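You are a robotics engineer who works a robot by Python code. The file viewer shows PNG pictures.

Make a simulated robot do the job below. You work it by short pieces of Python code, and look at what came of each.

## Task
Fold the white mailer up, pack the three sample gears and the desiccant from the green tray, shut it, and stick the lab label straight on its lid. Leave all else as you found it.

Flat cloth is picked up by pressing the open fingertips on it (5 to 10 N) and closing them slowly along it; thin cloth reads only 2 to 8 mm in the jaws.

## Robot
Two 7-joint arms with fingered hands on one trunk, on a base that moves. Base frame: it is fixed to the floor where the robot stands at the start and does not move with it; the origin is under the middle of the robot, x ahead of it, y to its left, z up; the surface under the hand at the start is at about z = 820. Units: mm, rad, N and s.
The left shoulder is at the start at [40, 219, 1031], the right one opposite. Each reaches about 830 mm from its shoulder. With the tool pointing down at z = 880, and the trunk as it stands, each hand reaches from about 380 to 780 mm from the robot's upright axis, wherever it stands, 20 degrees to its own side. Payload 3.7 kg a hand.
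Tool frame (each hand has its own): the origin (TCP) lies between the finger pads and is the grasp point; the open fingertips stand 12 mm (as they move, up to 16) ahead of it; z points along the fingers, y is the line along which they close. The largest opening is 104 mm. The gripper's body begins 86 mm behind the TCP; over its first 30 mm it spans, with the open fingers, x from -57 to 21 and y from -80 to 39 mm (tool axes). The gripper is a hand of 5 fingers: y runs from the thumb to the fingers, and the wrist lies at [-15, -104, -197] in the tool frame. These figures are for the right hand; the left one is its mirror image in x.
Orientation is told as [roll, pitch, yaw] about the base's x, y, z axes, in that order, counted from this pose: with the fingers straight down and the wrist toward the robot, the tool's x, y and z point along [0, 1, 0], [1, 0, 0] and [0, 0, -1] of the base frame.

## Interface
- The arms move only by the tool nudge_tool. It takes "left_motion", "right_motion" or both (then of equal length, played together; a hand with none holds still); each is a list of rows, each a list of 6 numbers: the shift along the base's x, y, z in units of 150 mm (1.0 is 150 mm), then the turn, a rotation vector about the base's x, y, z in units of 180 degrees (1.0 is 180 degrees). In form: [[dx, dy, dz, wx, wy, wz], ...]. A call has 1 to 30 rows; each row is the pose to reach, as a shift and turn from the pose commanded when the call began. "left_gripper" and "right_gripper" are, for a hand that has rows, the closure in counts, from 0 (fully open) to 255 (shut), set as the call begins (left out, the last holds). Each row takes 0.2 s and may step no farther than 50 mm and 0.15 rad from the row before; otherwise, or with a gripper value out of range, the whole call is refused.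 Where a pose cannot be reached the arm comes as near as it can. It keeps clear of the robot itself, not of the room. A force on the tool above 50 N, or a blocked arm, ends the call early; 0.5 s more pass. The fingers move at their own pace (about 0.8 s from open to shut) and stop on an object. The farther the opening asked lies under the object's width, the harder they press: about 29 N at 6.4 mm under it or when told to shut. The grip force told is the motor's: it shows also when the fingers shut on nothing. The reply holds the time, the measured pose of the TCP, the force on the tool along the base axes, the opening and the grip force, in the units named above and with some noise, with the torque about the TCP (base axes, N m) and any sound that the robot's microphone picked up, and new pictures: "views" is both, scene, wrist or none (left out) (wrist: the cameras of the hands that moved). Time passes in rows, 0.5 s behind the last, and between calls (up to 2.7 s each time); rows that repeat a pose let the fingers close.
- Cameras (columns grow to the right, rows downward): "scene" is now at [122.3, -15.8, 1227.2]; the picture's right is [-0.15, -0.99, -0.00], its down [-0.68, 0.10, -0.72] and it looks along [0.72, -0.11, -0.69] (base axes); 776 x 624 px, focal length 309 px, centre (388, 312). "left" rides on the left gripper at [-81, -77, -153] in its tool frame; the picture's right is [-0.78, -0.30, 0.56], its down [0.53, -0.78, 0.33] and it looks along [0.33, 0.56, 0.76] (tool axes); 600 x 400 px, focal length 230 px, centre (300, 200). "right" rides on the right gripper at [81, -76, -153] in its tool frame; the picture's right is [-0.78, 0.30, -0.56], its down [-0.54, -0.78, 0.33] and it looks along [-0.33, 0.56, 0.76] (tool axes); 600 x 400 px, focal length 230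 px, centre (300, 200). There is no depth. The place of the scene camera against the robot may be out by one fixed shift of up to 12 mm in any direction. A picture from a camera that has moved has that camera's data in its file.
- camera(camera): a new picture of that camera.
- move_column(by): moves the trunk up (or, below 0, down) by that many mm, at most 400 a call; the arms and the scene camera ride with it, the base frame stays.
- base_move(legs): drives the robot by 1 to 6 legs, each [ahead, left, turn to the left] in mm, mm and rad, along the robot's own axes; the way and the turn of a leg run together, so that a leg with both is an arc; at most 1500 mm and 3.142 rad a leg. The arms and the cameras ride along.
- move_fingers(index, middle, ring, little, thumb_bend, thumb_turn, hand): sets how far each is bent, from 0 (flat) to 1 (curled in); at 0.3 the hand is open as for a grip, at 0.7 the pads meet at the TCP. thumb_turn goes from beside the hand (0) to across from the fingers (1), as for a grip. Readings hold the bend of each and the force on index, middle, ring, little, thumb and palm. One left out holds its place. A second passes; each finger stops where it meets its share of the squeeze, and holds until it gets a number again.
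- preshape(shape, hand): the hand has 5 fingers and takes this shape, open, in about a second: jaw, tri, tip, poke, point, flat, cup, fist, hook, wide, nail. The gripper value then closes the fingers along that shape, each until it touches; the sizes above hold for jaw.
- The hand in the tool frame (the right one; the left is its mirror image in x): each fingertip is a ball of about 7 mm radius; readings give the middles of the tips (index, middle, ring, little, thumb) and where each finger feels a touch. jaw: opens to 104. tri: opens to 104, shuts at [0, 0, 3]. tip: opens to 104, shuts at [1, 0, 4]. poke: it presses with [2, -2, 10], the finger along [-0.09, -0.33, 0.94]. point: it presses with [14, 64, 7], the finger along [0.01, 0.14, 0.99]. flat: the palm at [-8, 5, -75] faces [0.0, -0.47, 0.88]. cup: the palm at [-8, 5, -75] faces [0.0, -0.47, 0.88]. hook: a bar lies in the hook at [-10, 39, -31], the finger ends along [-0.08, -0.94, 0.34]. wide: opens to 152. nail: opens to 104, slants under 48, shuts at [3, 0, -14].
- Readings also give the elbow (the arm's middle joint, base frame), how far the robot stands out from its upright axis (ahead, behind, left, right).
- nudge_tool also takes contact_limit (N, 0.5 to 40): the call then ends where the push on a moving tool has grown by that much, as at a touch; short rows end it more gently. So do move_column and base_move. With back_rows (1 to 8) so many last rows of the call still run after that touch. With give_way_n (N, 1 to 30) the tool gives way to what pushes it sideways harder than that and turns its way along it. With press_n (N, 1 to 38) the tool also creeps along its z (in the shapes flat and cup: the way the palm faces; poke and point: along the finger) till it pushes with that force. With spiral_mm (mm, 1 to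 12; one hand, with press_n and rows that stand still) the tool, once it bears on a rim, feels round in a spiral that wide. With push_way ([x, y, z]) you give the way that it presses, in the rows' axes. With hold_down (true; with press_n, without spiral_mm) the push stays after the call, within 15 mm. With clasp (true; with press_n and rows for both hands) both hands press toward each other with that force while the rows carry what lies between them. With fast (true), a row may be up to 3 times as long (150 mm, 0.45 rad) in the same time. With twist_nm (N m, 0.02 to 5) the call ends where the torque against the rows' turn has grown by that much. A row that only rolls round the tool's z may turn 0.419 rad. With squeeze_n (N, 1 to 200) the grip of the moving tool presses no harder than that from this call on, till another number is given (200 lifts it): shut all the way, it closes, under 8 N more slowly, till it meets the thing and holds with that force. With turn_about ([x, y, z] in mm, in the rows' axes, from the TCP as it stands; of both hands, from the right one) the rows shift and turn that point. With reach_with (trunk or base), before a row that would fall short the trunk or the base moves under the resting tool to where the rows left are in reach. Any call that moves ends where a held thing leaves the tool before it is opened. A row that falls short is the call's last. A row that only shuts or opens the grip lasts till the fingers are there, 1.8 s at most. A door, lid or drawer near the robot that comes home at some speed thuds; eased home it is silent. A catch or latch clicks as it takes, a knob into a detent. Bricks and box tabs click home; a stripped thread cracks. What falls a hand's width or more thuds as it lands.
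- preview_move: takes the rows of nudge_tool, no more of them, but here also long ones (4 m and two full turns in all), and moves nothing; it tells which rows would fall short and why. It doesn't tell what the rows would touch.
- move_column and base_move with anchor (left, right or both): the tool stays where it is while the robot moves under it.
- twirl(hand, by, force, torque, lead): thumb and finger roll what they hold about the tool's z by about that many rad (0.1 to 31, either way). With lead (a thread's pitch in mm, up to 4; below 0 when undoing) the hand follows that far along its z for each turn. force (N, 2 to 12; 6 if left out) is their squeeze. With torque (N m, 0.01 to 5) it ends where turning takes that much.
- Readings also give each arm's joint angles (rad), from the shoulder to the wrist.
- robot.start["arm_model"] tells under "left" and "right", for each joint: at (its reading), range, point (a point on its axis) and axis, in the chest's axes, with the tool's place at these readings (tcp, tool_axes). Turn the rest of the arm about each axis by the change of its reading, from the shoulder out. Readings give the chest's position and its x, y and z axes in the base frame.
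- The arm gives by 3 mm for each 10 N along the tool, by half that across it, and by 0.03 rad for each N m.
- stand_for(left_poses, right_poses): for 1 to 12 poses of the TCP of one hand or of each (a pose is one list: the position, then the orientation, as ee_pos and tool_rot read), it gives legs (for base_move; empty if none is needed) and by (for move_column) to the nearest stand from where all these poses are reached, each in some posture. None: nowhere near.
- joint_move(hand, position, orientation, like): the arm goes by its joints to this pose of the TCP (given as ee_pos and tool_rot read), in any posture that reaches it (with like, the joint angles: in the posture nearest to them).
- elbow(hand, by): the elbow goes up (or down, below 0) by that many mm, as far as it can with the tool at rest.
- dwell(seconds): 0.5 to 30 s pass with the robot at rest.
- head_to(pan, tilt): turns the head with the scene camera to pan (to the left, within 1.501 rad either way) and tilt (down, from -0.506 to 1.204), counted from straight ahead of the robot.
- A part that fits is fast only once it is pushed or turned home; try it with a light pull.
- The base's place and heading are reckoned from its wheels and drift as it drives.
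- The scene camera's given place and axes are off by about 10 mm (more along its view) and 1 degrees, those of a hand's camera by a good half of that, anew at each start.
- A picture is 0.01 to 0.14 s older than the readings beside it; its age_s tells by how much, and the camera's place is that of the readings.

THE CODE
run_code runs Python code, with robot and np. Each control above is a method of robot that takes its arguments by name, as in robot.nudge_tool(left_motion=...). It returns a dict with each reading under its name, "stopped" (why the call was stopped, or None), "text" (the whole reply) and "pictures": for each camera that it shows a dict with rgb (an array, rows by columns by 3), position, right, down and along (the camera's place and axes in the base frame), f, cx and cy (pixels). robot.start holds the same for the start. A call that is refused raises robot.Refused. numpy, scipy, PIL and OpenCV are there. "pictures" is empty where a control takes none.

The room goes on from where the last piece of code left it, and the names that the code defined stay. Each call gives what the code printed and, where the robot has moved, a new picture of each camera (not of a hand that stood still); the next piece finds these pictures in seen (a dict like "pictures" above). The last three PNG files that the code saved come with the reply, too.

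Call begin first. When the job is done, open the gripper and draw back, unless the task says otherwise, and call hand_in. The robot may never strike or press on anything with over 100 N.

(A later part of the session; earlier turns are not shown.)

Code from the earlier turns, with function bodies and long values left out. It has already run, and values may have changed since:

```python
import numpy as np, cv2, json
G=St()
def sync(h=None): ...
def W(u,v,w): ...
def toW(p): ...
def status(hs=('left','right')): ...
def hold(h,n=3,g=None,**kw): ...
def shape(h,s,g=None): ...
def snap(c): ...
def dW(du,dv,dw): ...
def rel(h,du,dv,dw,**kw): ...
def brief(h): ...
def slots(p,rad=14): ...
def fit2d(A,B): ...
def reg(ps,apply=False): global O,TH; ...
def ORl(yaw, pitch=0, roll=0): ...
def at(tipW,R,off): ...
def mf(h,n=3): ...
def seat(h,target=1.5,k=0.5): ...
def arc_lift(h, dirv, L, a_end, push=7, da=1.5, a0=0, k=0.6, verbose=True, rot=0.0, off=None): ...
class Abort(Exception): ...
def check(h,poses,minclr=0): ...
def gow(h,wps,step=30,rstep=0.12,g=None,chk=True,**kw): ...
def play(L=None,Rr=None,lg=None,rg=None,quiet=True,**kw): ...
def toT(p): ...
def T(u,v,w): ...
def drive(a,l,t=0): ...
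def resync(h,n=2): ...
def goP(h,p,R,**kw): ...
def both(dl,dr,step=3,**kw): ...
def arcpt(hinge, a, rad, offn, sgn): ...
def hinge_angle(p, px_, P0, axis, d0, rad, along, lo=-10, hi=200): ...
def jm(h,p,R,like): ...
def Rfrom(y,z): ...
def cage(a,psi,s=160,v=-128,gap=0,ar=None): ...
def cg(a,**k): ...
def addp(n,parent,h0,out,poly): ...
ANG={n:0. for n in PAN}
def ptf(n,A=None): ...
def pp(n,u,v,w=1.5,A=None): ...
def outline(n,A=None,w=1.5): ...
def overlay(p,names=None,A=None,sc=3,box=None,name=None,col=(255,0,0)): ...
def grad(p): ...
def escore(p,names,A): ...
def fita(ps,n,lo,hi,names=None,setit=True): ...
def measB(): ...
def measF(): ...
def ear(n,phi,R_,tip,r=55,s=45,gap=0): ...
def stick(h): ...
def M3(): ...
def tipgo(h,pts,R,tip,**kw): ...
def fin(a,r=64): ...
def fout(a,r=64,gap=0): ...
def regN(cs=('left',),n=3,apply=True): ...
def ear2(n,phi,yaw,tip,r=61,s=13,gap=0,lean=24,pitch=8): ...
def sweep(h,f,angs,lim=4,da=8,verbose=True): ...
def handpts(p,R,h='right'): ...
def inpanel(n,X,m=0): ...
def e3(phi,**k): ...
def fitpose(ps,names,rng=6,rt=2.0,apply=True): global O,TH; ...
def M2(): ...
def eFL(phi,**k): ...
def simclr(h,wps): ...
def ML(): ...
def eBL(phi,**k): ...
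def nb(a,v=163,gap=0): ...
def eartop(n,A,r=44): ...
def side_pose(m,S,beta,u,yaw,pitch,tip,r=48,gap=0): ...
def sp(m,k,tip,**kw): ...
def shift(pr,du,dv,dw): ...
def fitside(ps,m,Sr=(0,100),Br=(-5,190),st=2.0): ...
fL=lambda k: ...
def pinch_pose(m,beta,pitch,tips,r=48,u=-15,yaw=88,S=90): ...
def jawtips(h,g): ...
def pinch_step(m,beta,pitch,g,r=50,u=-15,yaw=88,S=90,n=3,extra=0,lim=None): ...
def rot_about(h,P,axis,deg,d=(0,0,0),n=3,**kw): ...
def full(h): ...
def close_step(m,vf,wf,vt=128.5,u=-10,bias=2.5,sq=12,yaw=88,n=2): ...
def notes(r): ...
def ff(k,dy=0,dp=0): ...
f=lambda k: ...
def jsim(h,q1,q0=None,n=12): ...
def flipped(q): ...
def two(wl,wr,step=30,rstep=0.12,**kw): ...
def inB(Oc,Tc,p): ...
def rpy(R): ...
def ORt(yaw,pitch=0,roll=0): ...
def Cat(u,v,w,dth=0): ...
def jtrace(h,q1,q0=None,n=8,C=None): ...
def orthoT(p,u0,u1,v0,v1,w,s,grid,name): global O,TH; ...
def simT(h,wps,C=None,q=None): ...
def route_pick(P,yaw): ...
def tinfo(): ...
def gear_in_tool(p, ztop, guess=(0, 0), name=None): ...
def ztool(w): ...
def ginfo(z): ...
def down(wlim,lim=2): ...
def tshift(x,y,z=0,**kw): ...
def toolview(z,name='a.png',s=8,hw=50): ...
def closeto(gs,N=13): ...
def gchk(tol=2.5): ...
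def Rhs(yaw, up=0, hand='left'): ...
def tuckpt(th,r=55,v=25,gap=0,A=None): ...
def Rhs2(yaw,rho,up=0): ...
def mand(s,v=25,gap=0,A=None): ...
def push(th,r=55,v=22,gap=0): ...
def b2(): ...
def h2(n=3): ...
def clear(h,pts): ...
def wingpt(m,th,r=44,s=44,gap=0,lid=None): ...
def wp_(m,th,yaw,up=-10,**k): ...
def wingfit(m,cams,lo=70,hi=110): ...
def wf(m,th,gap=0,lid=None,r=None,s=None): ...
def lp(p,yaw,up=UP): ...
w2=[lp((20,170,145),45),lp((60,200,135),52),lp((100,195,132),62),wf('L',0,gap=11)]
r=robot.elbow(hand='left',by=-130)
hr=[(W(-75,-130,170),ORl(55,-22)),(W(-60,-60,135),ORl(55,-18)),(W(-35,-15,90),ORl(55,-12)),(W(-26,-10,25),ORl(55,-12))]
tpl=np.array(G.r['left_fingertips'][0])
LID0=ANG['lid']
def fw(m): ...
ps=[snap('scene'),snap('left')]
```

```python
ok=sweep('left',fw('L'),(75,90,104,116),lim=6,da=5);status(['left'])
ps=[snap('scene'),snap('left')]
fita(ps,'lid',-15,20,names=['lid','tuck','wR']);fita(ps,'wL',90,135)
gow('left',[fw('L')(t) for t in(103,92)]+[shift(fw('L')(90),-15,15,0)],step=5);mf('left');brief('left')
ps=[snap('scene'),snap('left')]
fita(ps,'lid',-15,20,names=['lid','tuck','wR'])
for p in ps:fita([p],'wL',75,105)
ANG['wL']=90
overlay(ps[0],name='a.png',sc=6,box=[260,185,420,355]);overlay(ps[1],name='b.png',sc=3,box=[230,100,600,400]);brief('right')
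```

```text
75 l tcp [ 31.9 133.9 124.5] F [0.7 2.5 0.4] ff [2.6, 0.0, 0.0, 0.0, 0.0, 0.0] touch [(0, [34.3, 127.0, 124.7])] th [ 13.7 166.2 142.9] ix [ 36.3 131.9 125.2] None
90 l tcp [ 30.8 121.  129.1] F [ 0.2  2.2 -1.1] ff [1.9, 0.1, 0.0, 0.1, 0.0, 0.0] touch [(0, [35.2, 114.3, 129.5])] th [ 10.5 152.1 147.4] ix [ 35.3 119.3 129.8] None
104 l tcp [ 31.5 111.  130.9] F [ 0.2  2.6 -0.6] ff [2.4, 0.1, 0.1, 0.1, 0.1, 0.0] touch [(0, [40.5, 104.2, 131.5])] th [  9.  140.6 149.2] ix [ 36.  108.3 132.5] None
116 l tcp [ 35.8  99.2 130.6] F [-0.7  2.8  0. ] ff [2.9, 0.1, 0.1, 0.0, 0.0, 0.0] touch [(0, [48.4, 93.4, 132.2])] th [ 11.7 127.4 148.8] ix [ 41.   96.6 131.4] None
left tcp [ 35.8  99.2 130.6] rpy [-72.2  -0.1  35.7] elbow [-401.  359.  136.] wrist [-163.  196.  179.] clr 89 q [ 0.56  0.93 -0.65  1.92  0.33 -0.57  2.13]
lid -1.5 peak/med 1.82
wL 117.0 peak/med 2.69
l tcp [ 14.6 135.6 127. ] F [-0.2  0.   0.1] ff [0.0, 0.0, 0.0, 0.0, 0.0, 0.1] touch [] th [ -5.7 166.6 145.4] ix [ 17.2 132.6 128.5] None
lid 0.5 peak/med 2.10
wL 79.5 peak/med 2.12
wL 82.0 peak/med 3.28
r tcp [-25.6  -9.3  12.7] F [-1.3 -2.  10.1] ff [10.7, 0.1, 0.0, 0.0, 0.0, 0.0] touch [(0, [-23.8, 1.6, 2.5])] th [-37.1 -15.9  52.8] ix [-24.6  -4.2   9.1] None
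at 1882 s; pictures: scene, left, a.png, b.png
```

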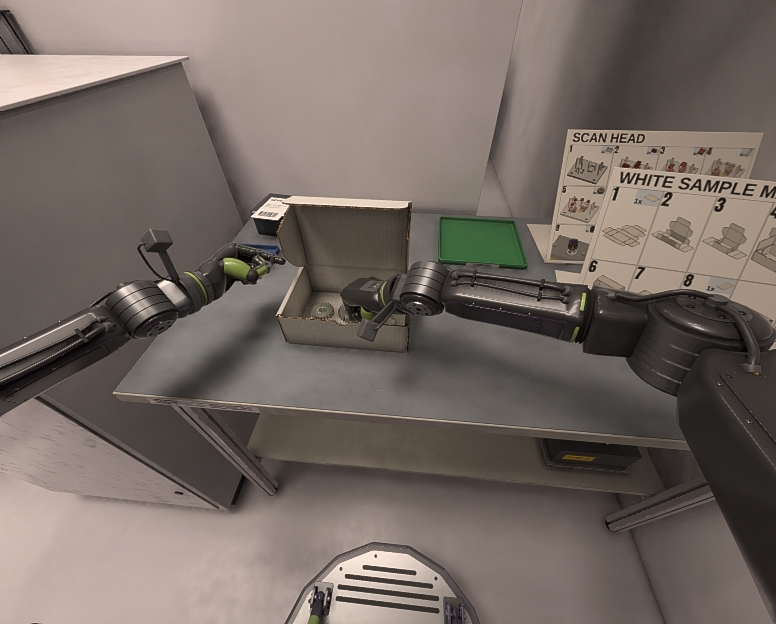

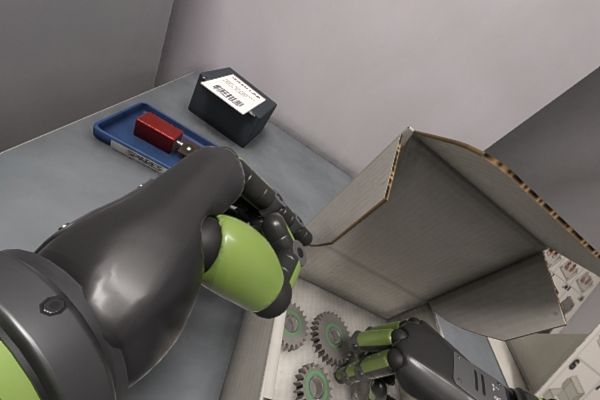

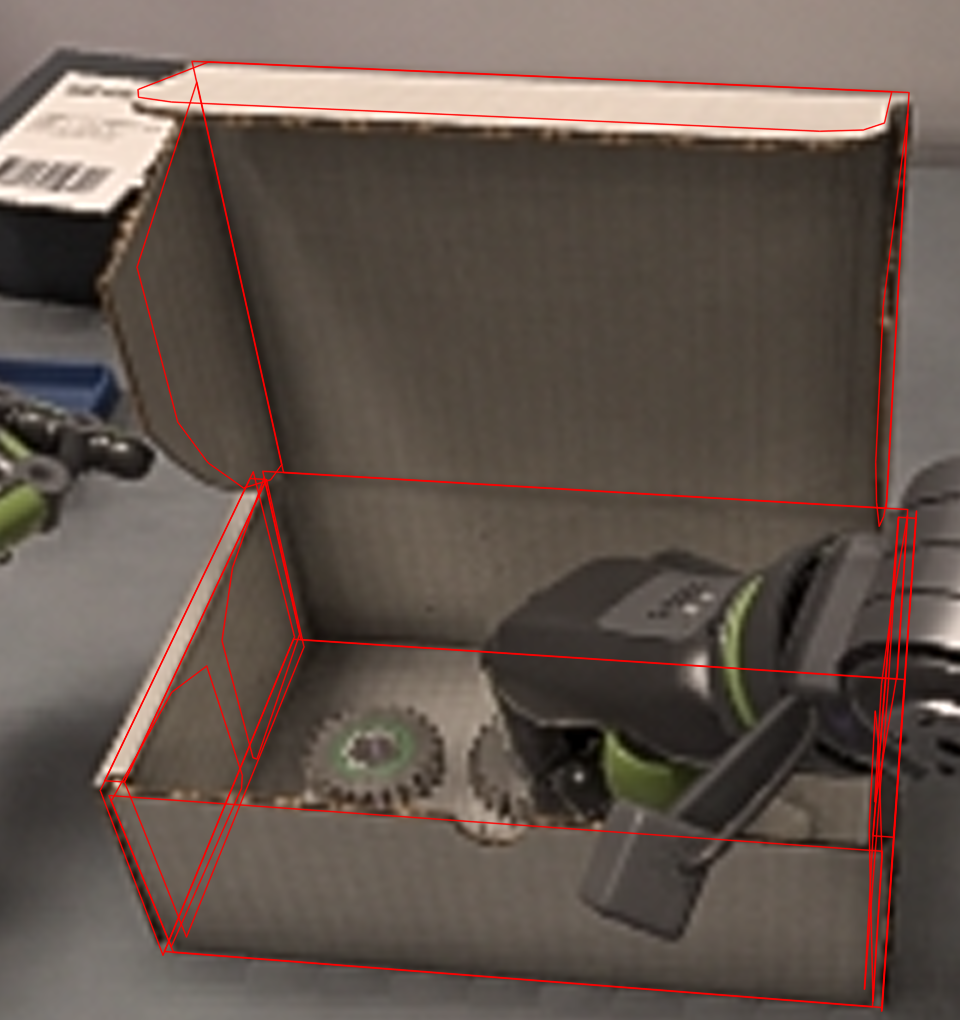

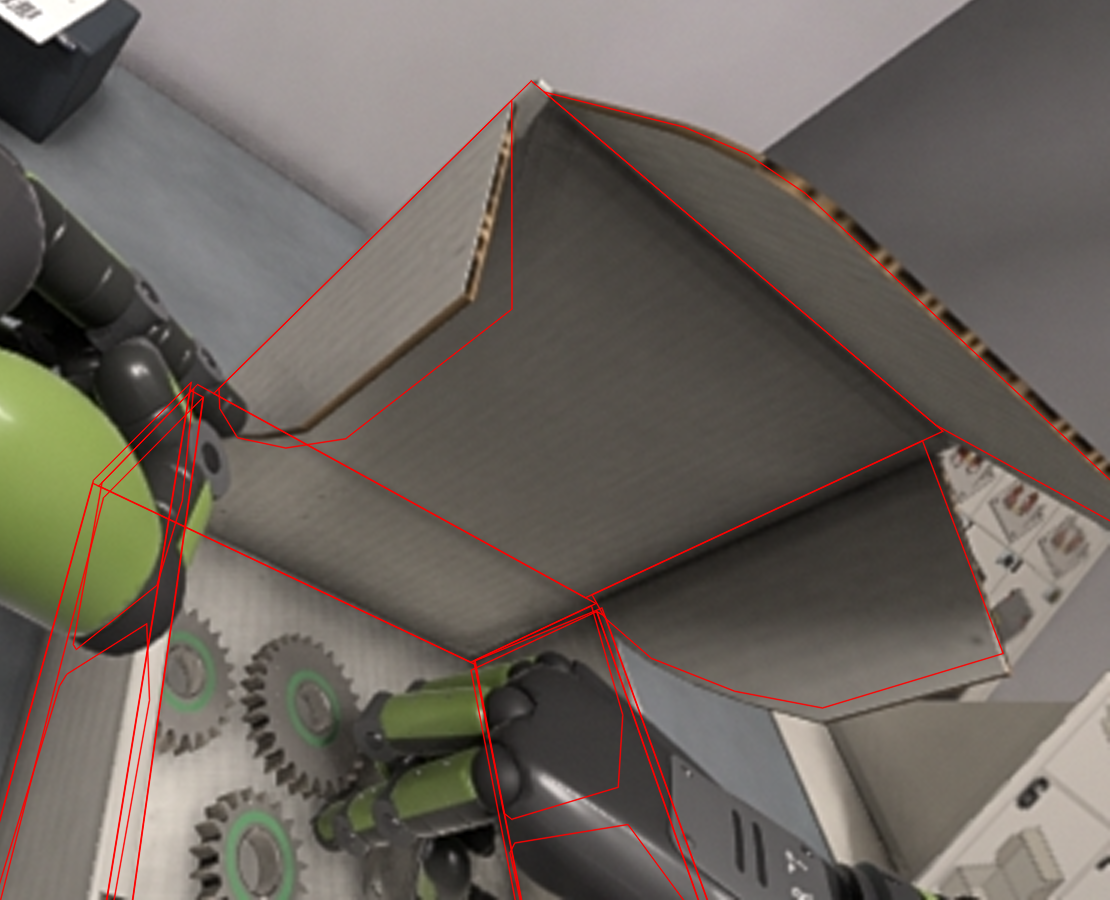

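```python
ok=sweep('left',fw('L'),(90,110,124.5),lim=6,da=5)
ps=[snap('scene'),snap('left')]
fita(ps,'lid',-15,20,names=['lid','tuck','wR']);fita(ps,'wL',100,140)
gow('left',[fw('L')(t) for t in(110,98)]+[shift(fw('L')(90),-15,15,0)],step=5);mf('left');brief('left')
ps=[snap('scene'),snap('left')]
fita(ps[:1],'lid',-15,20,names=['lid','tuck','wR'])
for p in ps:fita([p],'wL',75,105)
ANG['wL']=90
overlay(ps[0],name='a.png',sc=6,box=[260,185,420,355]);overlay(ps[1],name='b.png',sc=3,box=[230,100,600,400]);brief('right')
```

```text
90 l tcp [ 31.8 119.8 128.5] F [0.2 0.3 0.2] ff [0.4, 0.0, 0.1, 0.0, 0.0, 0.0] touch [(0, [30.1, 109.3, 130.3])] th [ 11.5 150.9 146.8] ix [ 30.6 115.8 130.9] None
110 l tcp [ 34.1 104.3 132.5] F [-0.3  1.6 -0.1] ff [1.8, 0.0, 0.0, 0.1, 0.1, 0.0] touch [(0, [42.9, 97.1, 134.7])] th [ 11.  133.3 150.7] ix [ 33.8 101.6 135.3] None
124.5 l tcp [ 39.2  92.7 134.3] F [-1.   2.3  0.1] ff [1.9, 0.0, 0.0, 0.0, 0.0, 0.1] touch [(0, [49.9, 85.7, 135.3])] th [ 13.8 119.8 152.6] ix [ 41.8  91.  135.1] None
lid -5.5 peak/med 2.06
wL 122.0 peak/med 2.20
l tcp [ 15.6 135.6 127.3] F [-0.2 -0.   0. ] ff [0.1, 0.0, 0.1, 0.1, 0.0, 0.0] touch [] th [ -5.1 166.2 145.8] ix [ 15.5 133.1 129.4] None
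lid -3.5 peak/med 2.09
wL 90.5 peak/med 1.87
wL 90.0 peak/med 3.33
r tcp [-23.4  -8.1  12.7] F [2.9 2.1 8.8] ff [10.2, 0.0, 0.1, 0.0, 0.0, 0.0] touch [(0, [-23.7, -0.3, 2.4])] th [-34.9 -14.8  52.7] ix [-24.2  -5.6   9.4] None
at 1894 s; pictures: scene, a.png, b.png
```

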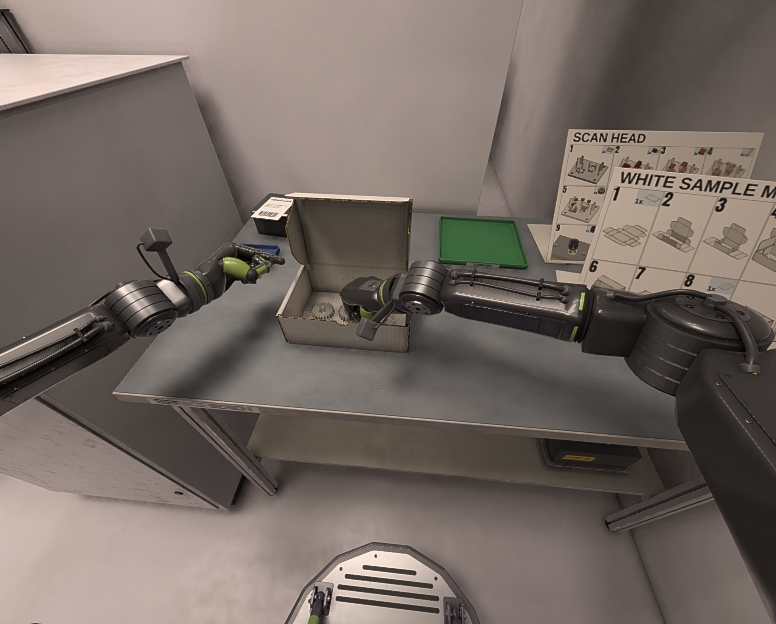

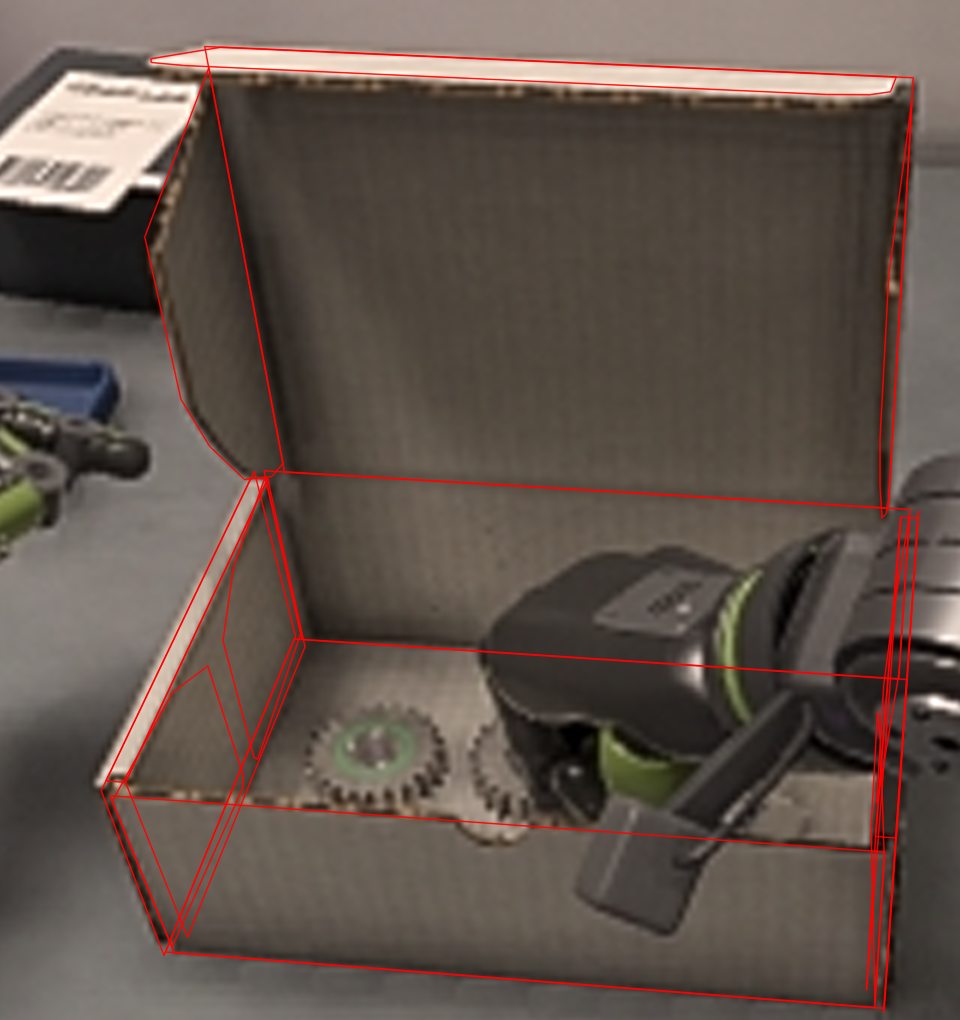

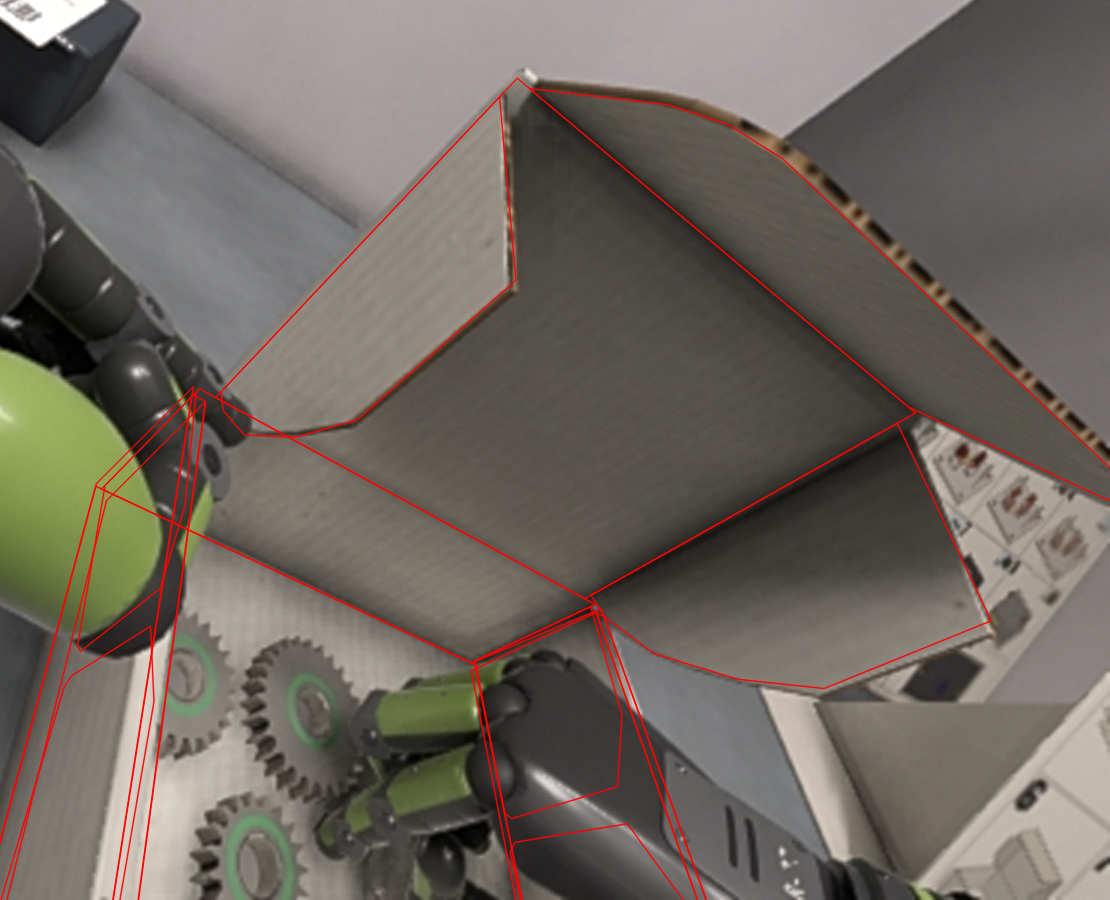

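```python
ANG['wL']=91
sync('right');gow('right',[shift(G.cmd['right'],0,0,25)],step=6);resync('right');brief('right')
gow('right',[(W(-40,-20,100),ORl(55,-12)),(W(-110,-80,150),ORl(45,-18)),(W(-110,-80,260),ORl(30,-18))],step=15,rstep=0.08)
wl=[lp((-60,175,120),50,-22)];simT('left',wl);gow('left',wl,step=15,rstep=0.06)
shape('right','jaw',0);resync('right');status()
ps=[snap('scene'),snap('right'),snap('left')]
overlay(ps[0],name='a.png',sc=5);overlay(ps[1],name='b.png',sc=3);overlay(ps[2],name='c.png',sc=3)
```

```text
r tcp [-26.4  -8.8  30.4] F [ 0.2 -0.5  0.1] ff [0.0, 0.0, 0.1, 0.0, 0.0, 0.0] touch [] th [-37.3 -15.1  70.4] ix [-28.   -7.1  26.8] None
 err 0 clr 75 hand-lid 74 arm-lid 215 q=[-0.11  1.27 -0.17  2.19  0.15 -0.5   2.42] elbow=[-545.  402.  201.] wrist=[-300.  242.  179.]
right jaw 0 w 96.4 tips [[5.8, 57.6, 3.6], [-11.5, 58.6, 4.2], [-26.9, 58.3, -0.1], [-42.9, 56.1, -18.3], [0.1, -59.4, 1.5]] bend [0.31, 0.3, 0.3, 0.32, 0.35, 0.97]
left tcp [-60.1 180.5 120.3] rpy [-67.9  -0.3  39.9] elbow [-506.  412.  205.] wrist [-262.  258.  180.] clr 99 q [-0.09  1.29 -0.18  2.18  0.15 -0.49  2.44]
right tcp [-109.9  -82.1  261. ] rpy [  0.2 -17.9  29.9] elbow [-232. -463.  360.] wrist [-243. -175.  417.] clr 296 q [ 1.77  0.51 -1.35  2.12  1.02 -1.33  1.18]
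at 1906 s; pictures: scene, right, left, a.png, b.png, c.png
```

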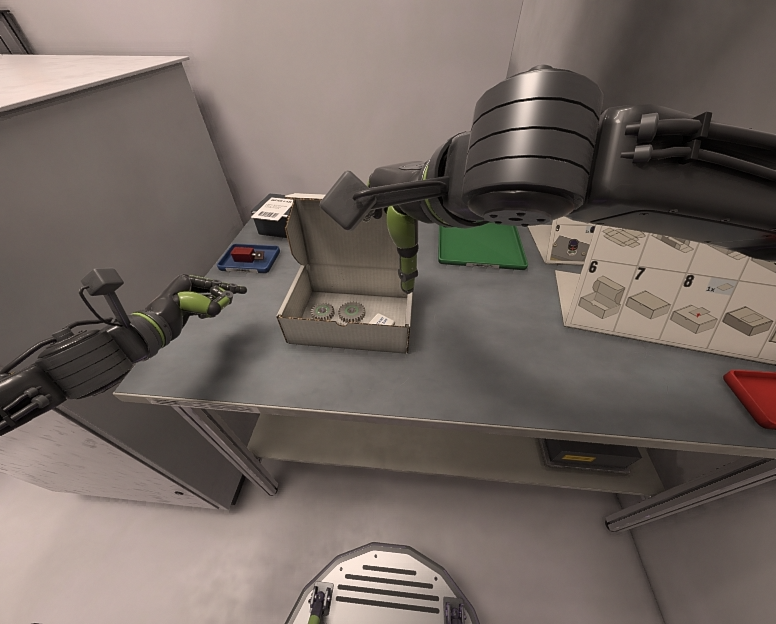

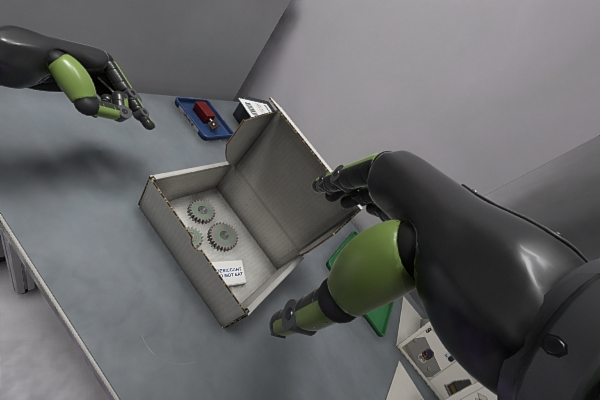

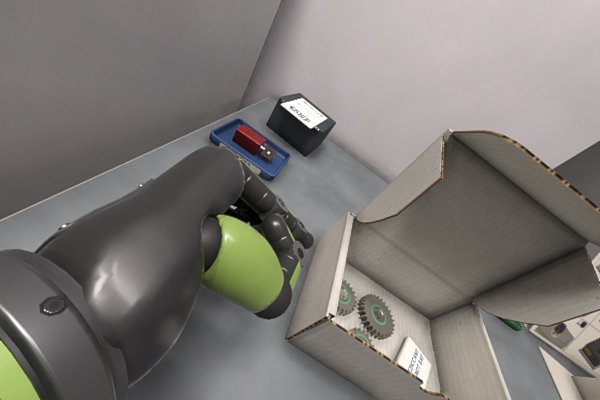

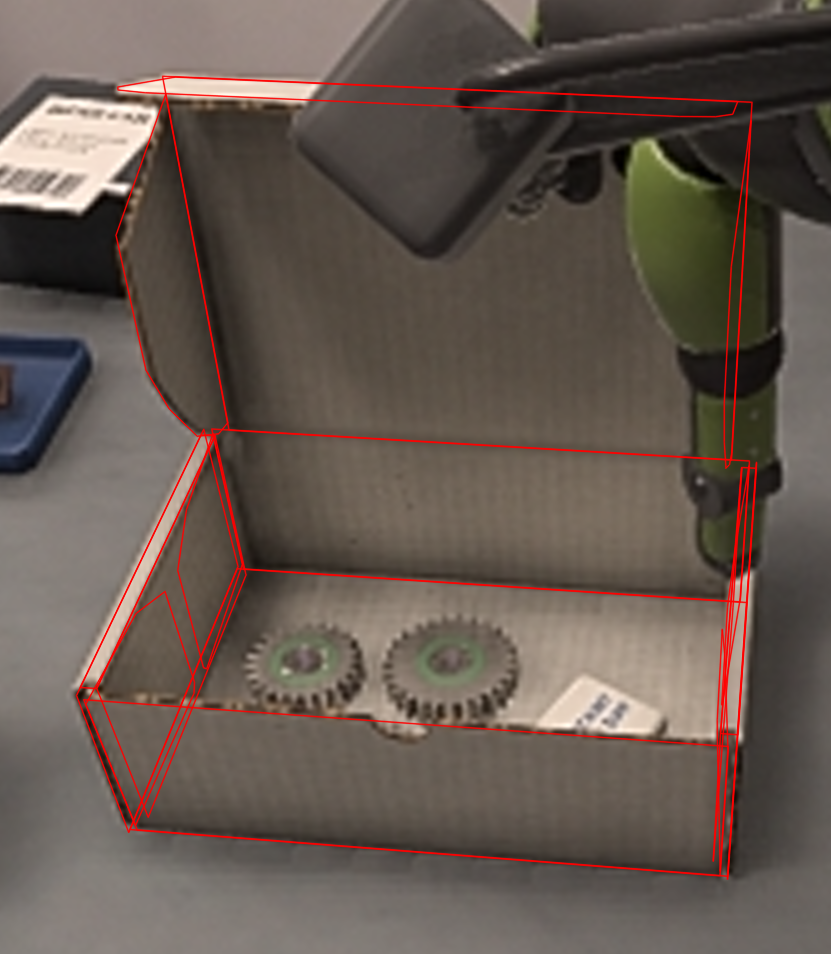

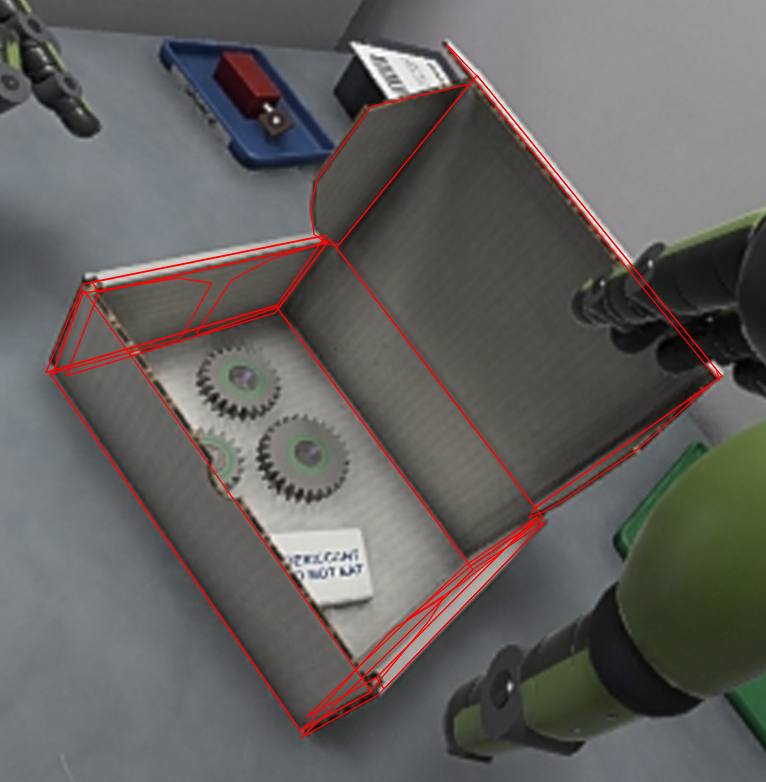

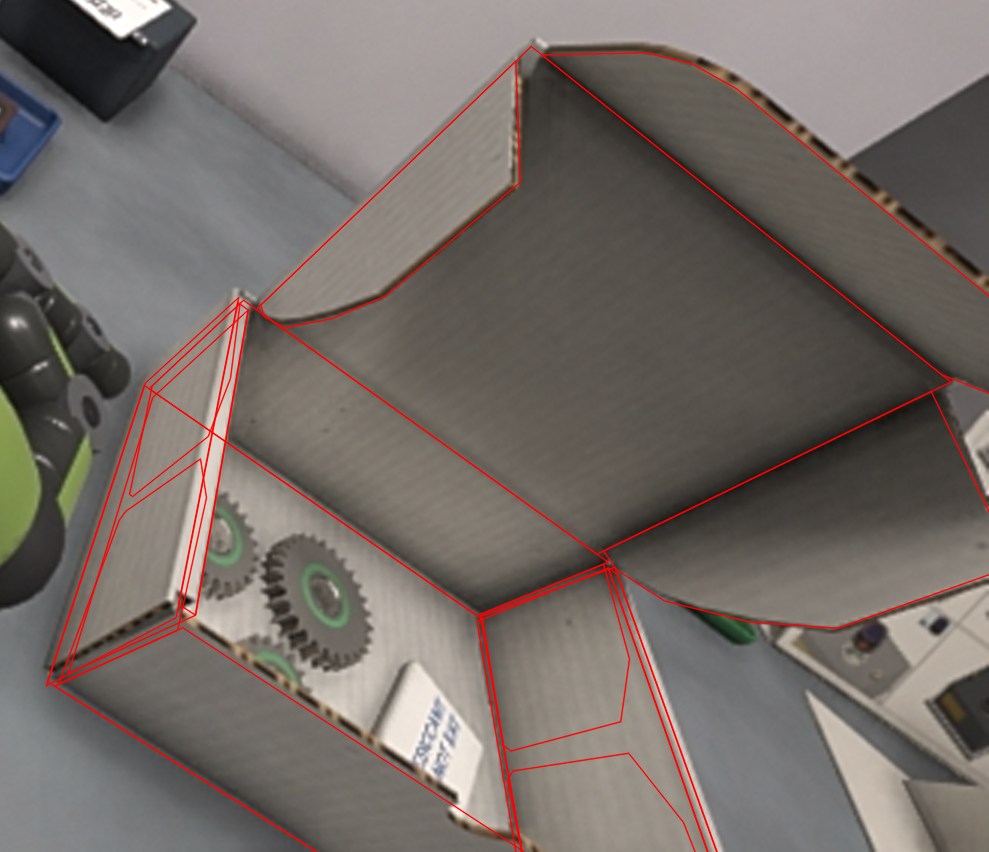

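```python
ANG.update({'F':89.,'B':88.5});ANG['lid']-=0.5
def jt(g):
    y=104*(1-g/255)/2+7
    return np.array([-3,y-0.3,4.0]),np.array([0,-y,2.6])
def lidpt(lam,s,v=5,gap=0): return pp('lid',154.5+s,v,-7-gap,{**ANG,'lid':lam})
def closer(lam,pitch,g=0,s=126,gap=0):
    R_=ORl(0,pitch);return at(lidpt(lam,s,gap=gap),R_,jt(g)[0]),R_
def closer2(lam,th,s=126,r=46,tgap=0):
    Pf=lidpt(lam,s);Pt=pp('tuck',303.5+r,5,-7.5-tgap,{**ANG,'lid':lam,'tuck':th});d=Pf-Pt;D=np.hypot(d[0],d[2])
    g=int(np.clip(round(255*(1-(D-14)/104)),0,255));pitch=-np.degrees(np.arctan2(d[2],d[0]))-np.degrees(1.4/D)
    return closer(lam,pitch,g,s),g,pitch
def intool(X,pr): return (W(*X)-pr[0])@pr[1]
for lam,pitch in((-4,0),(15,0),(30,-3),(45,-8),(56,-10)):
    pr_=closer(lam,pitch);A={**ANG,'lid':lam}
    print(lam,pitch,'tuck tip in tool',intool(pp('tuck',374,0,1.5,A),pr_).round(),'crease',intool(pp('tuck',303.5,0,1.5,A),pr_).round(),'thumb W',toW(pr_[0]+pr_[1]@jt(0)[1]).round())
for lam,th in((56,73),(56,90),(56,103),(62,103),(68,103)):
    pr_,g,pitch=closer2(lam,th);A={**ANG,'lid':lam,'tuck':th}
    print(lam,th,'g',g,'pitch %.0f'%pitch,'tip W',pp('tuck',374,0,0,A).round(1),'in tool',intool(pp('tuck',374,0,1.5,A),pr_).round(),'thumb W',toW(pr_[0]+pr_[1]@jt(g)[1]).round())
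print('front top inner',pp('F',-154.5,0,3))
ap=[shift(closer(-4,0,gap=12),-30,-20,75),shift(closer(-4,0,gap=12),0,0,70)]
simT('right',ap+[closer(-4,0,gap=12),closer(30,-3),closer(56,-10),closer2(56,103)[0],closer2(68,103)[0],closer(91,-30,100)])
```

```text
-4 0 tuck tip in tool [ -8. -13. -46.] crease [ -8.  52. -20.] thumb W [-19.   8. 205.]
15 0 tuck tip in tool [ -8. -25. -19.] crease [ -8.  45. -16.] thumb W [-60.   8. 205.]
30 -3 tuck tip in tool [ -8. -28.  -1.] crease [ -8.  41. -13.] thumb W [-92.   8. 189.]
45 -8 tuck tip in tool [ -8. -28.  14.] crease [ -8.  38. -10.] thumb W [-119.    8.  162.]
56 -10 tuck tip in tool [ -8. -25.  27.] crease [-8. 37. -6.] thumb W [-135.    8.  141.]
56 73 g 125 pitch -14 tip W [-99.6   0.  124.3] in tool [ -8. -53.  21.] thumb W [-84.   8. 145.]
56 90 g 134 pitch -25 tip W [-84.9   0.  109.5] in tool [ -8. -49.  22.] thumb W [-77.   8. 134.]
56 103 g 144 pitch -35 tip W [-71.1   0.  101.4] in tool [ -8. -46.  23.] thumb W [-68.   8. 127.]
62 103 g 144 pitch -41 tip W [-72.6   0.   85.7] in tool [ -8. -46.  23.] thumb W [-73.   8. 112.]
68 103 g 144 pitch -47 tip W [-72.4   0.   69.8] in tool [ -8. -46.  23.] thumb W [-75.   8.  96.]
front top inner [-76.36   0.    79.51]
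 err 0 clr 301 hand-lid 31 arm-lid 200 q=[ 1.89 -0.1  -1.42  0.98  1.2  -1.54  1.07] elbow=[-262. -288.  398.] wrist=[-123.  -43.  479.]
 err 0 clr 317 hand-lid 51 arm-lid 184 q=[ 1.88 -0.25 -1.43  0.67  1.19 -1.45  0.92] elbow=[-271. -241.  393.] wrist=[-93. -23. 474.]
 err 0 clr 290 hand-lid 4 arm-lid 120 q=[ 1.76 -0.18 -1.5   0.85  1.13 -1.4   1.06] elbow=[-256. -262.  358.] wrist=[-92. -23. 404.]
 err 0 clr 290 hand-lid 0 arm-lid 133 q=[ 1.77 -0.04 -1.52  1.39  1.07 -1.54  1.42] elbow=[-249. -308.  362.] wrist=[-188.  -22.  387.]
 err 0 clr 277 hand-lid 26 arm-lid 178 q=[ 1.73 -0.02 -1.62  1.67  0.91 -1.6   1.7 ] elbow=[-246. -314.  347.] wrist=[-255.  -21.  329.]
 err 0 clr 199 hand-lid 59 arm-lid 205 q=[ 1.73 -0.07 -1.87  1.75  0.48 -1.66  1.95] elbow=[-247. -297.  341.] wrist=[-284.  -20.  249.]
 err 0 clr 136 hand-lid 75 arm-lid 214 q=[ 1.66 -0.16 -2.04  1.76  0.26 -1.81  2.11] elbow=[-249. -271.  317.] wrist=[-312.  -20.  178.]
 err 0 clr 142 hand-lid 91 arm-lid 213 q=[ 1.6  -0.11 -1.94  1.78  0.45 -1.71  2.05] elbow=[-246. -285.  299.] wrist=[-312.  -20.  192.]
at 1906 s; pictures: none, as the robot has not moved
```

```python
h='right'
gow(h,[(W(-60,-40,300),ORl(15,-10))]+ap,step=20,rstep=0.08);resync(h);status([h])
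gow(h,[closer(-4,0,gap=10)],step=6,contact_limit=2);mf(h);brief(h)
fc=lambda lam:closer(lam,np.interp(lam,[15,30,45,56],[0,-3,-8,-10]),s=np.interp(lam,[-4,25],[130,124]))
ok=sweep(h,fc,(-4,3,10,17,24),lim=3,da=2)
ps=[snap('scene'),snap('right'),snap('left')]
fita(ps,'lid',10,35,names=['lid','tuck','wL'])
overlay(ps[2],name='c.png',sc=3,box=[250,80,600,400]);overlay(ps[1],name='b.png',sc=2,box=[0,0,600,400])
```

```text
right tcp [ 53.6   8.  273.8] rpy [-0.1 -0.1 -0. ] elbow [-228. -232.  398.] wrist [-52.  -5. 473.] clr 320 q [ 1.9  -0.24 -1.48  0.7   1.24 -1.44  0.95]
r tcp [ 49.7   9.1 208.4] F [ 0.3 -0.   0. ] ff [0.1, 0.0, 0.0, 0.0, 0.0, 0.0] touch [] th [ -9.7   9.2 206.9] ix [107.3  14.9 204.8] None
-4 r tcp [ 40.2  10.1 214.5] F [ 0.2 -0.2 -0. ] ff [0.2, 0.0, 0.1, 0.1, 0.0, 0.0] touch [] th [-19.2  10.4 212.9] ix [ 97.8  15.7 211. ] None
3 r tcp [ 24.5   8.2 216. ] F [ 1.1  0.3 -0. ] ff [0.8, 0.0, 0.0, 0.0, 0.0, 0.0] touch [(0, [69.5, 15.5, 230.1])] th [-34.9   8.2 214.4] ix [ 83.9  13.9 213.5] None
10 r tcp [  9.3   7.3 213. ] F [0.8 0.3 0.2] ff [0.7, 0.1, 0.0, 0.0, 0.0, 0.1] touch [(0, [53.6, 14.4, 207.2])] th [-50.1   7.5 211.5] ix [ 60.2  12.8 208. ] None
17 r tcp [ -5.6   7.7 208.8] F [ 1.7 -0.4  0.2] ff [1.3, 0.1, 0.0, 0.0, 0.1, 0.0] touch [(0, [38.6, 14.1, 202.8])] th [-65.    7.8 206.6] ix [ 44.7  13.8 204.2] None
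24 r tcp [-21.9   8.1 201.3] F [1.4 0.4 1.4] ff [1.6, 0.0, 0.0, 0.0, 0.0, 0.1] touch [(0, [24.5, 14.7, 195.8])] th [-81.2   8.4 197.7] ix [ 29.3  14.  198.7] None
lid 25.0 peak/med 1.72
at 1931 s; pictures: scene, right, c.png, b.png
```

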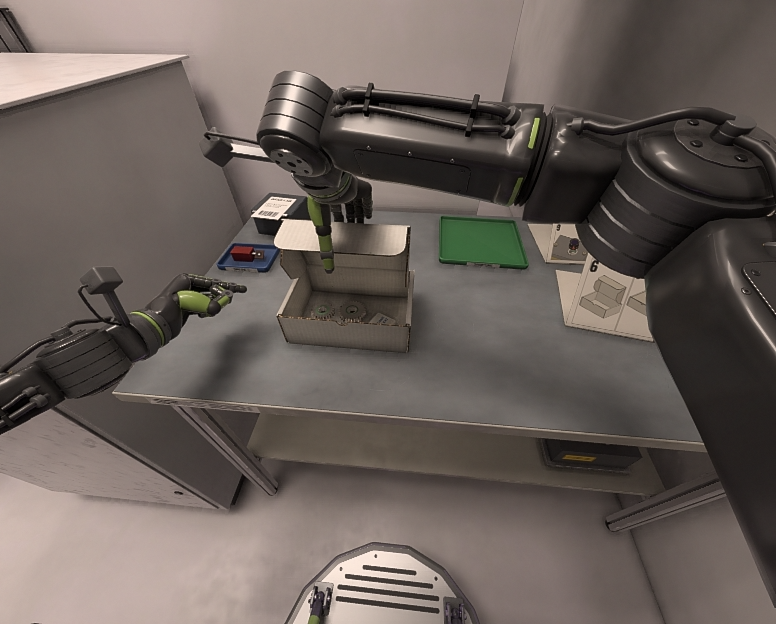

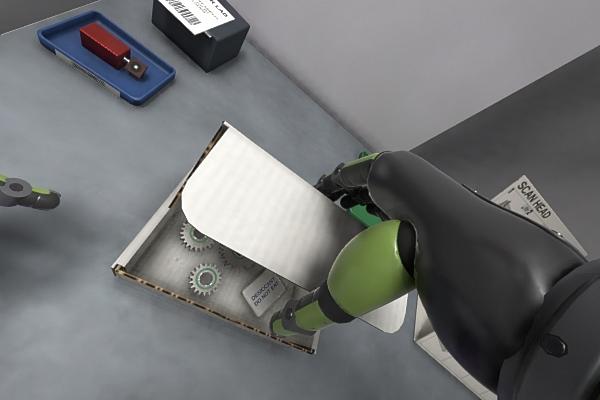

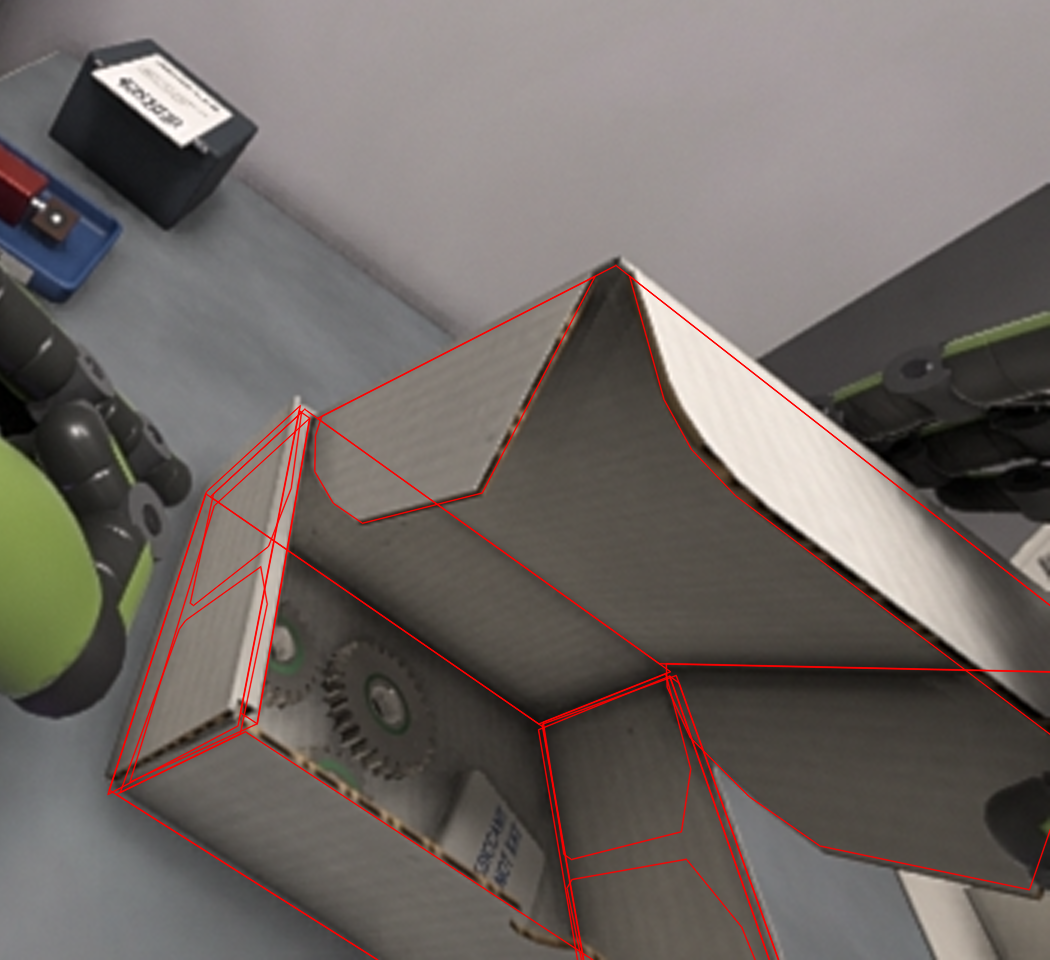

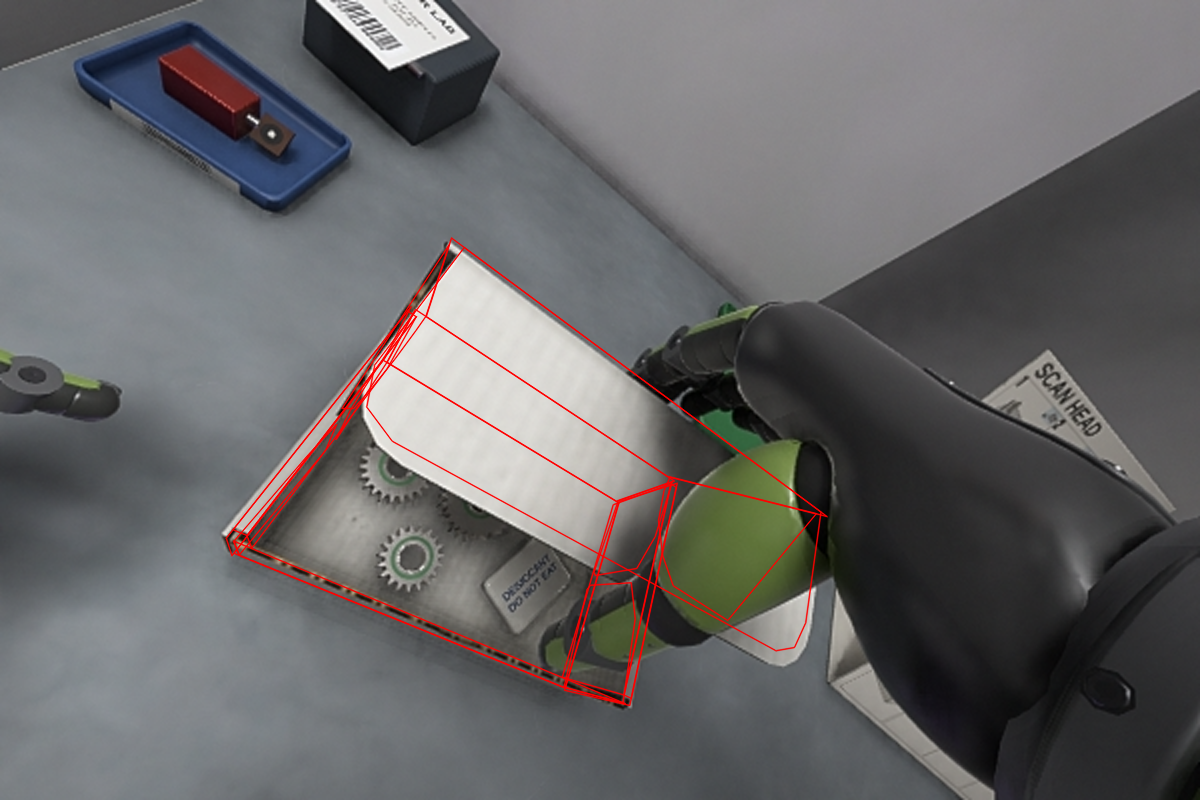

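```python
print(G.r['right_fingertips'])
ok=sweep(h,fc,(24,32,40,47,54),lim=3,da=2);print(G.r['right_fingertips']);status([h])
ps=[snap('scene'),snap('right'),snap('left')]
fita([ps[0],ps[2]],'lid',40,65,names=['lid','wL']);fita([ps[0],ps[2]],'tuck',60,90)
overlay(ps[2],name='c.png',sc=3,box=[250,80,600,400]);overlay(ps[0],name='b.png',sc=5,box=[250,180,450,370])
```

```text
[[6.1, 51.0, 4.4], [-11.5, 58.6, 4.2], [-26.9, 58.3, -0.1], [-42.9, 56.1, -18.3], [0.1, -59.4, 1.5]]
24 r tcp [-21.8   8.  201. ] F [ 1.4 -0.1  0.4] ff [1.5, 0.1, 0.0, 0.1, 0.0, 0.1] touch [(0, [22.0, 13.5, 195.8])] th [-81.1   8.3 197.5] ix [ 28.   14.6 197.8] None
32 r tcp [-38.    7.1 192.9] F [ 1.4 -0.4  0.7] ff [1.2, 0.0, 0.0, 0.0, 0.0, 0.1] touch [(0, [7.8, 12.2, 189.0])] th [-97.1   7.4 187.4] ix [ 12.2  13.  192.5] None
40 r tcp [-50.3   8.2 181.8] F [ 1.  -0.2  0.8] ff [1.6, 0.0, 0.1, 0.0, 0.0, 0.0] touch [(0, [-5.0, 13.9, 179.6])] th [-109.2    8.6  173.5] ix [ -0.4  14.2 182.1] None
47 r tcp [-63.    7.8 170.9] F [1.3 0.1 0.7] ff [1.5, 0.0, 0.0, 0.0, 0.0, 0.0] touch [(0, [-16.6, 14.1, 169.7])] th [-121.5    7.7  160.9] ix [-11.   14.3 174.3] None
54 r tcp [-74.3  10.1 157.9] F [ 0.2 -0.1  1.2] ff [1.0, 0.0, 0.2, 0.0, 0.0, 0.0] touch [(0, [-28.0, 16.5, 157.2])] th [-132.6   10.   146.2] ix [-25.3  15.6 161.2] None
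[[5.4, 48.9, 5.2], [-11.5, 58.6, 4.2], [-26.9, 58.3, -0.1], [-42.9, 56.1, -18.3], [0.1, -59.4, 1.5]]
right tcp [-74.3  10.1 157.9] rpy [ 0.1 -9.9  0.1] elbow [-207. -301.  369.] wrist [-214.   -6.  336.] clr 284 q [ 1.8  -0.02 -1.68  1.66  0.97 -1.55  1.73]
lid 53.0 peak/med 1.77
tuck 78.5 peak/med 1.45
at 1947 s; pictures: scene, right, c.png, b.png
```

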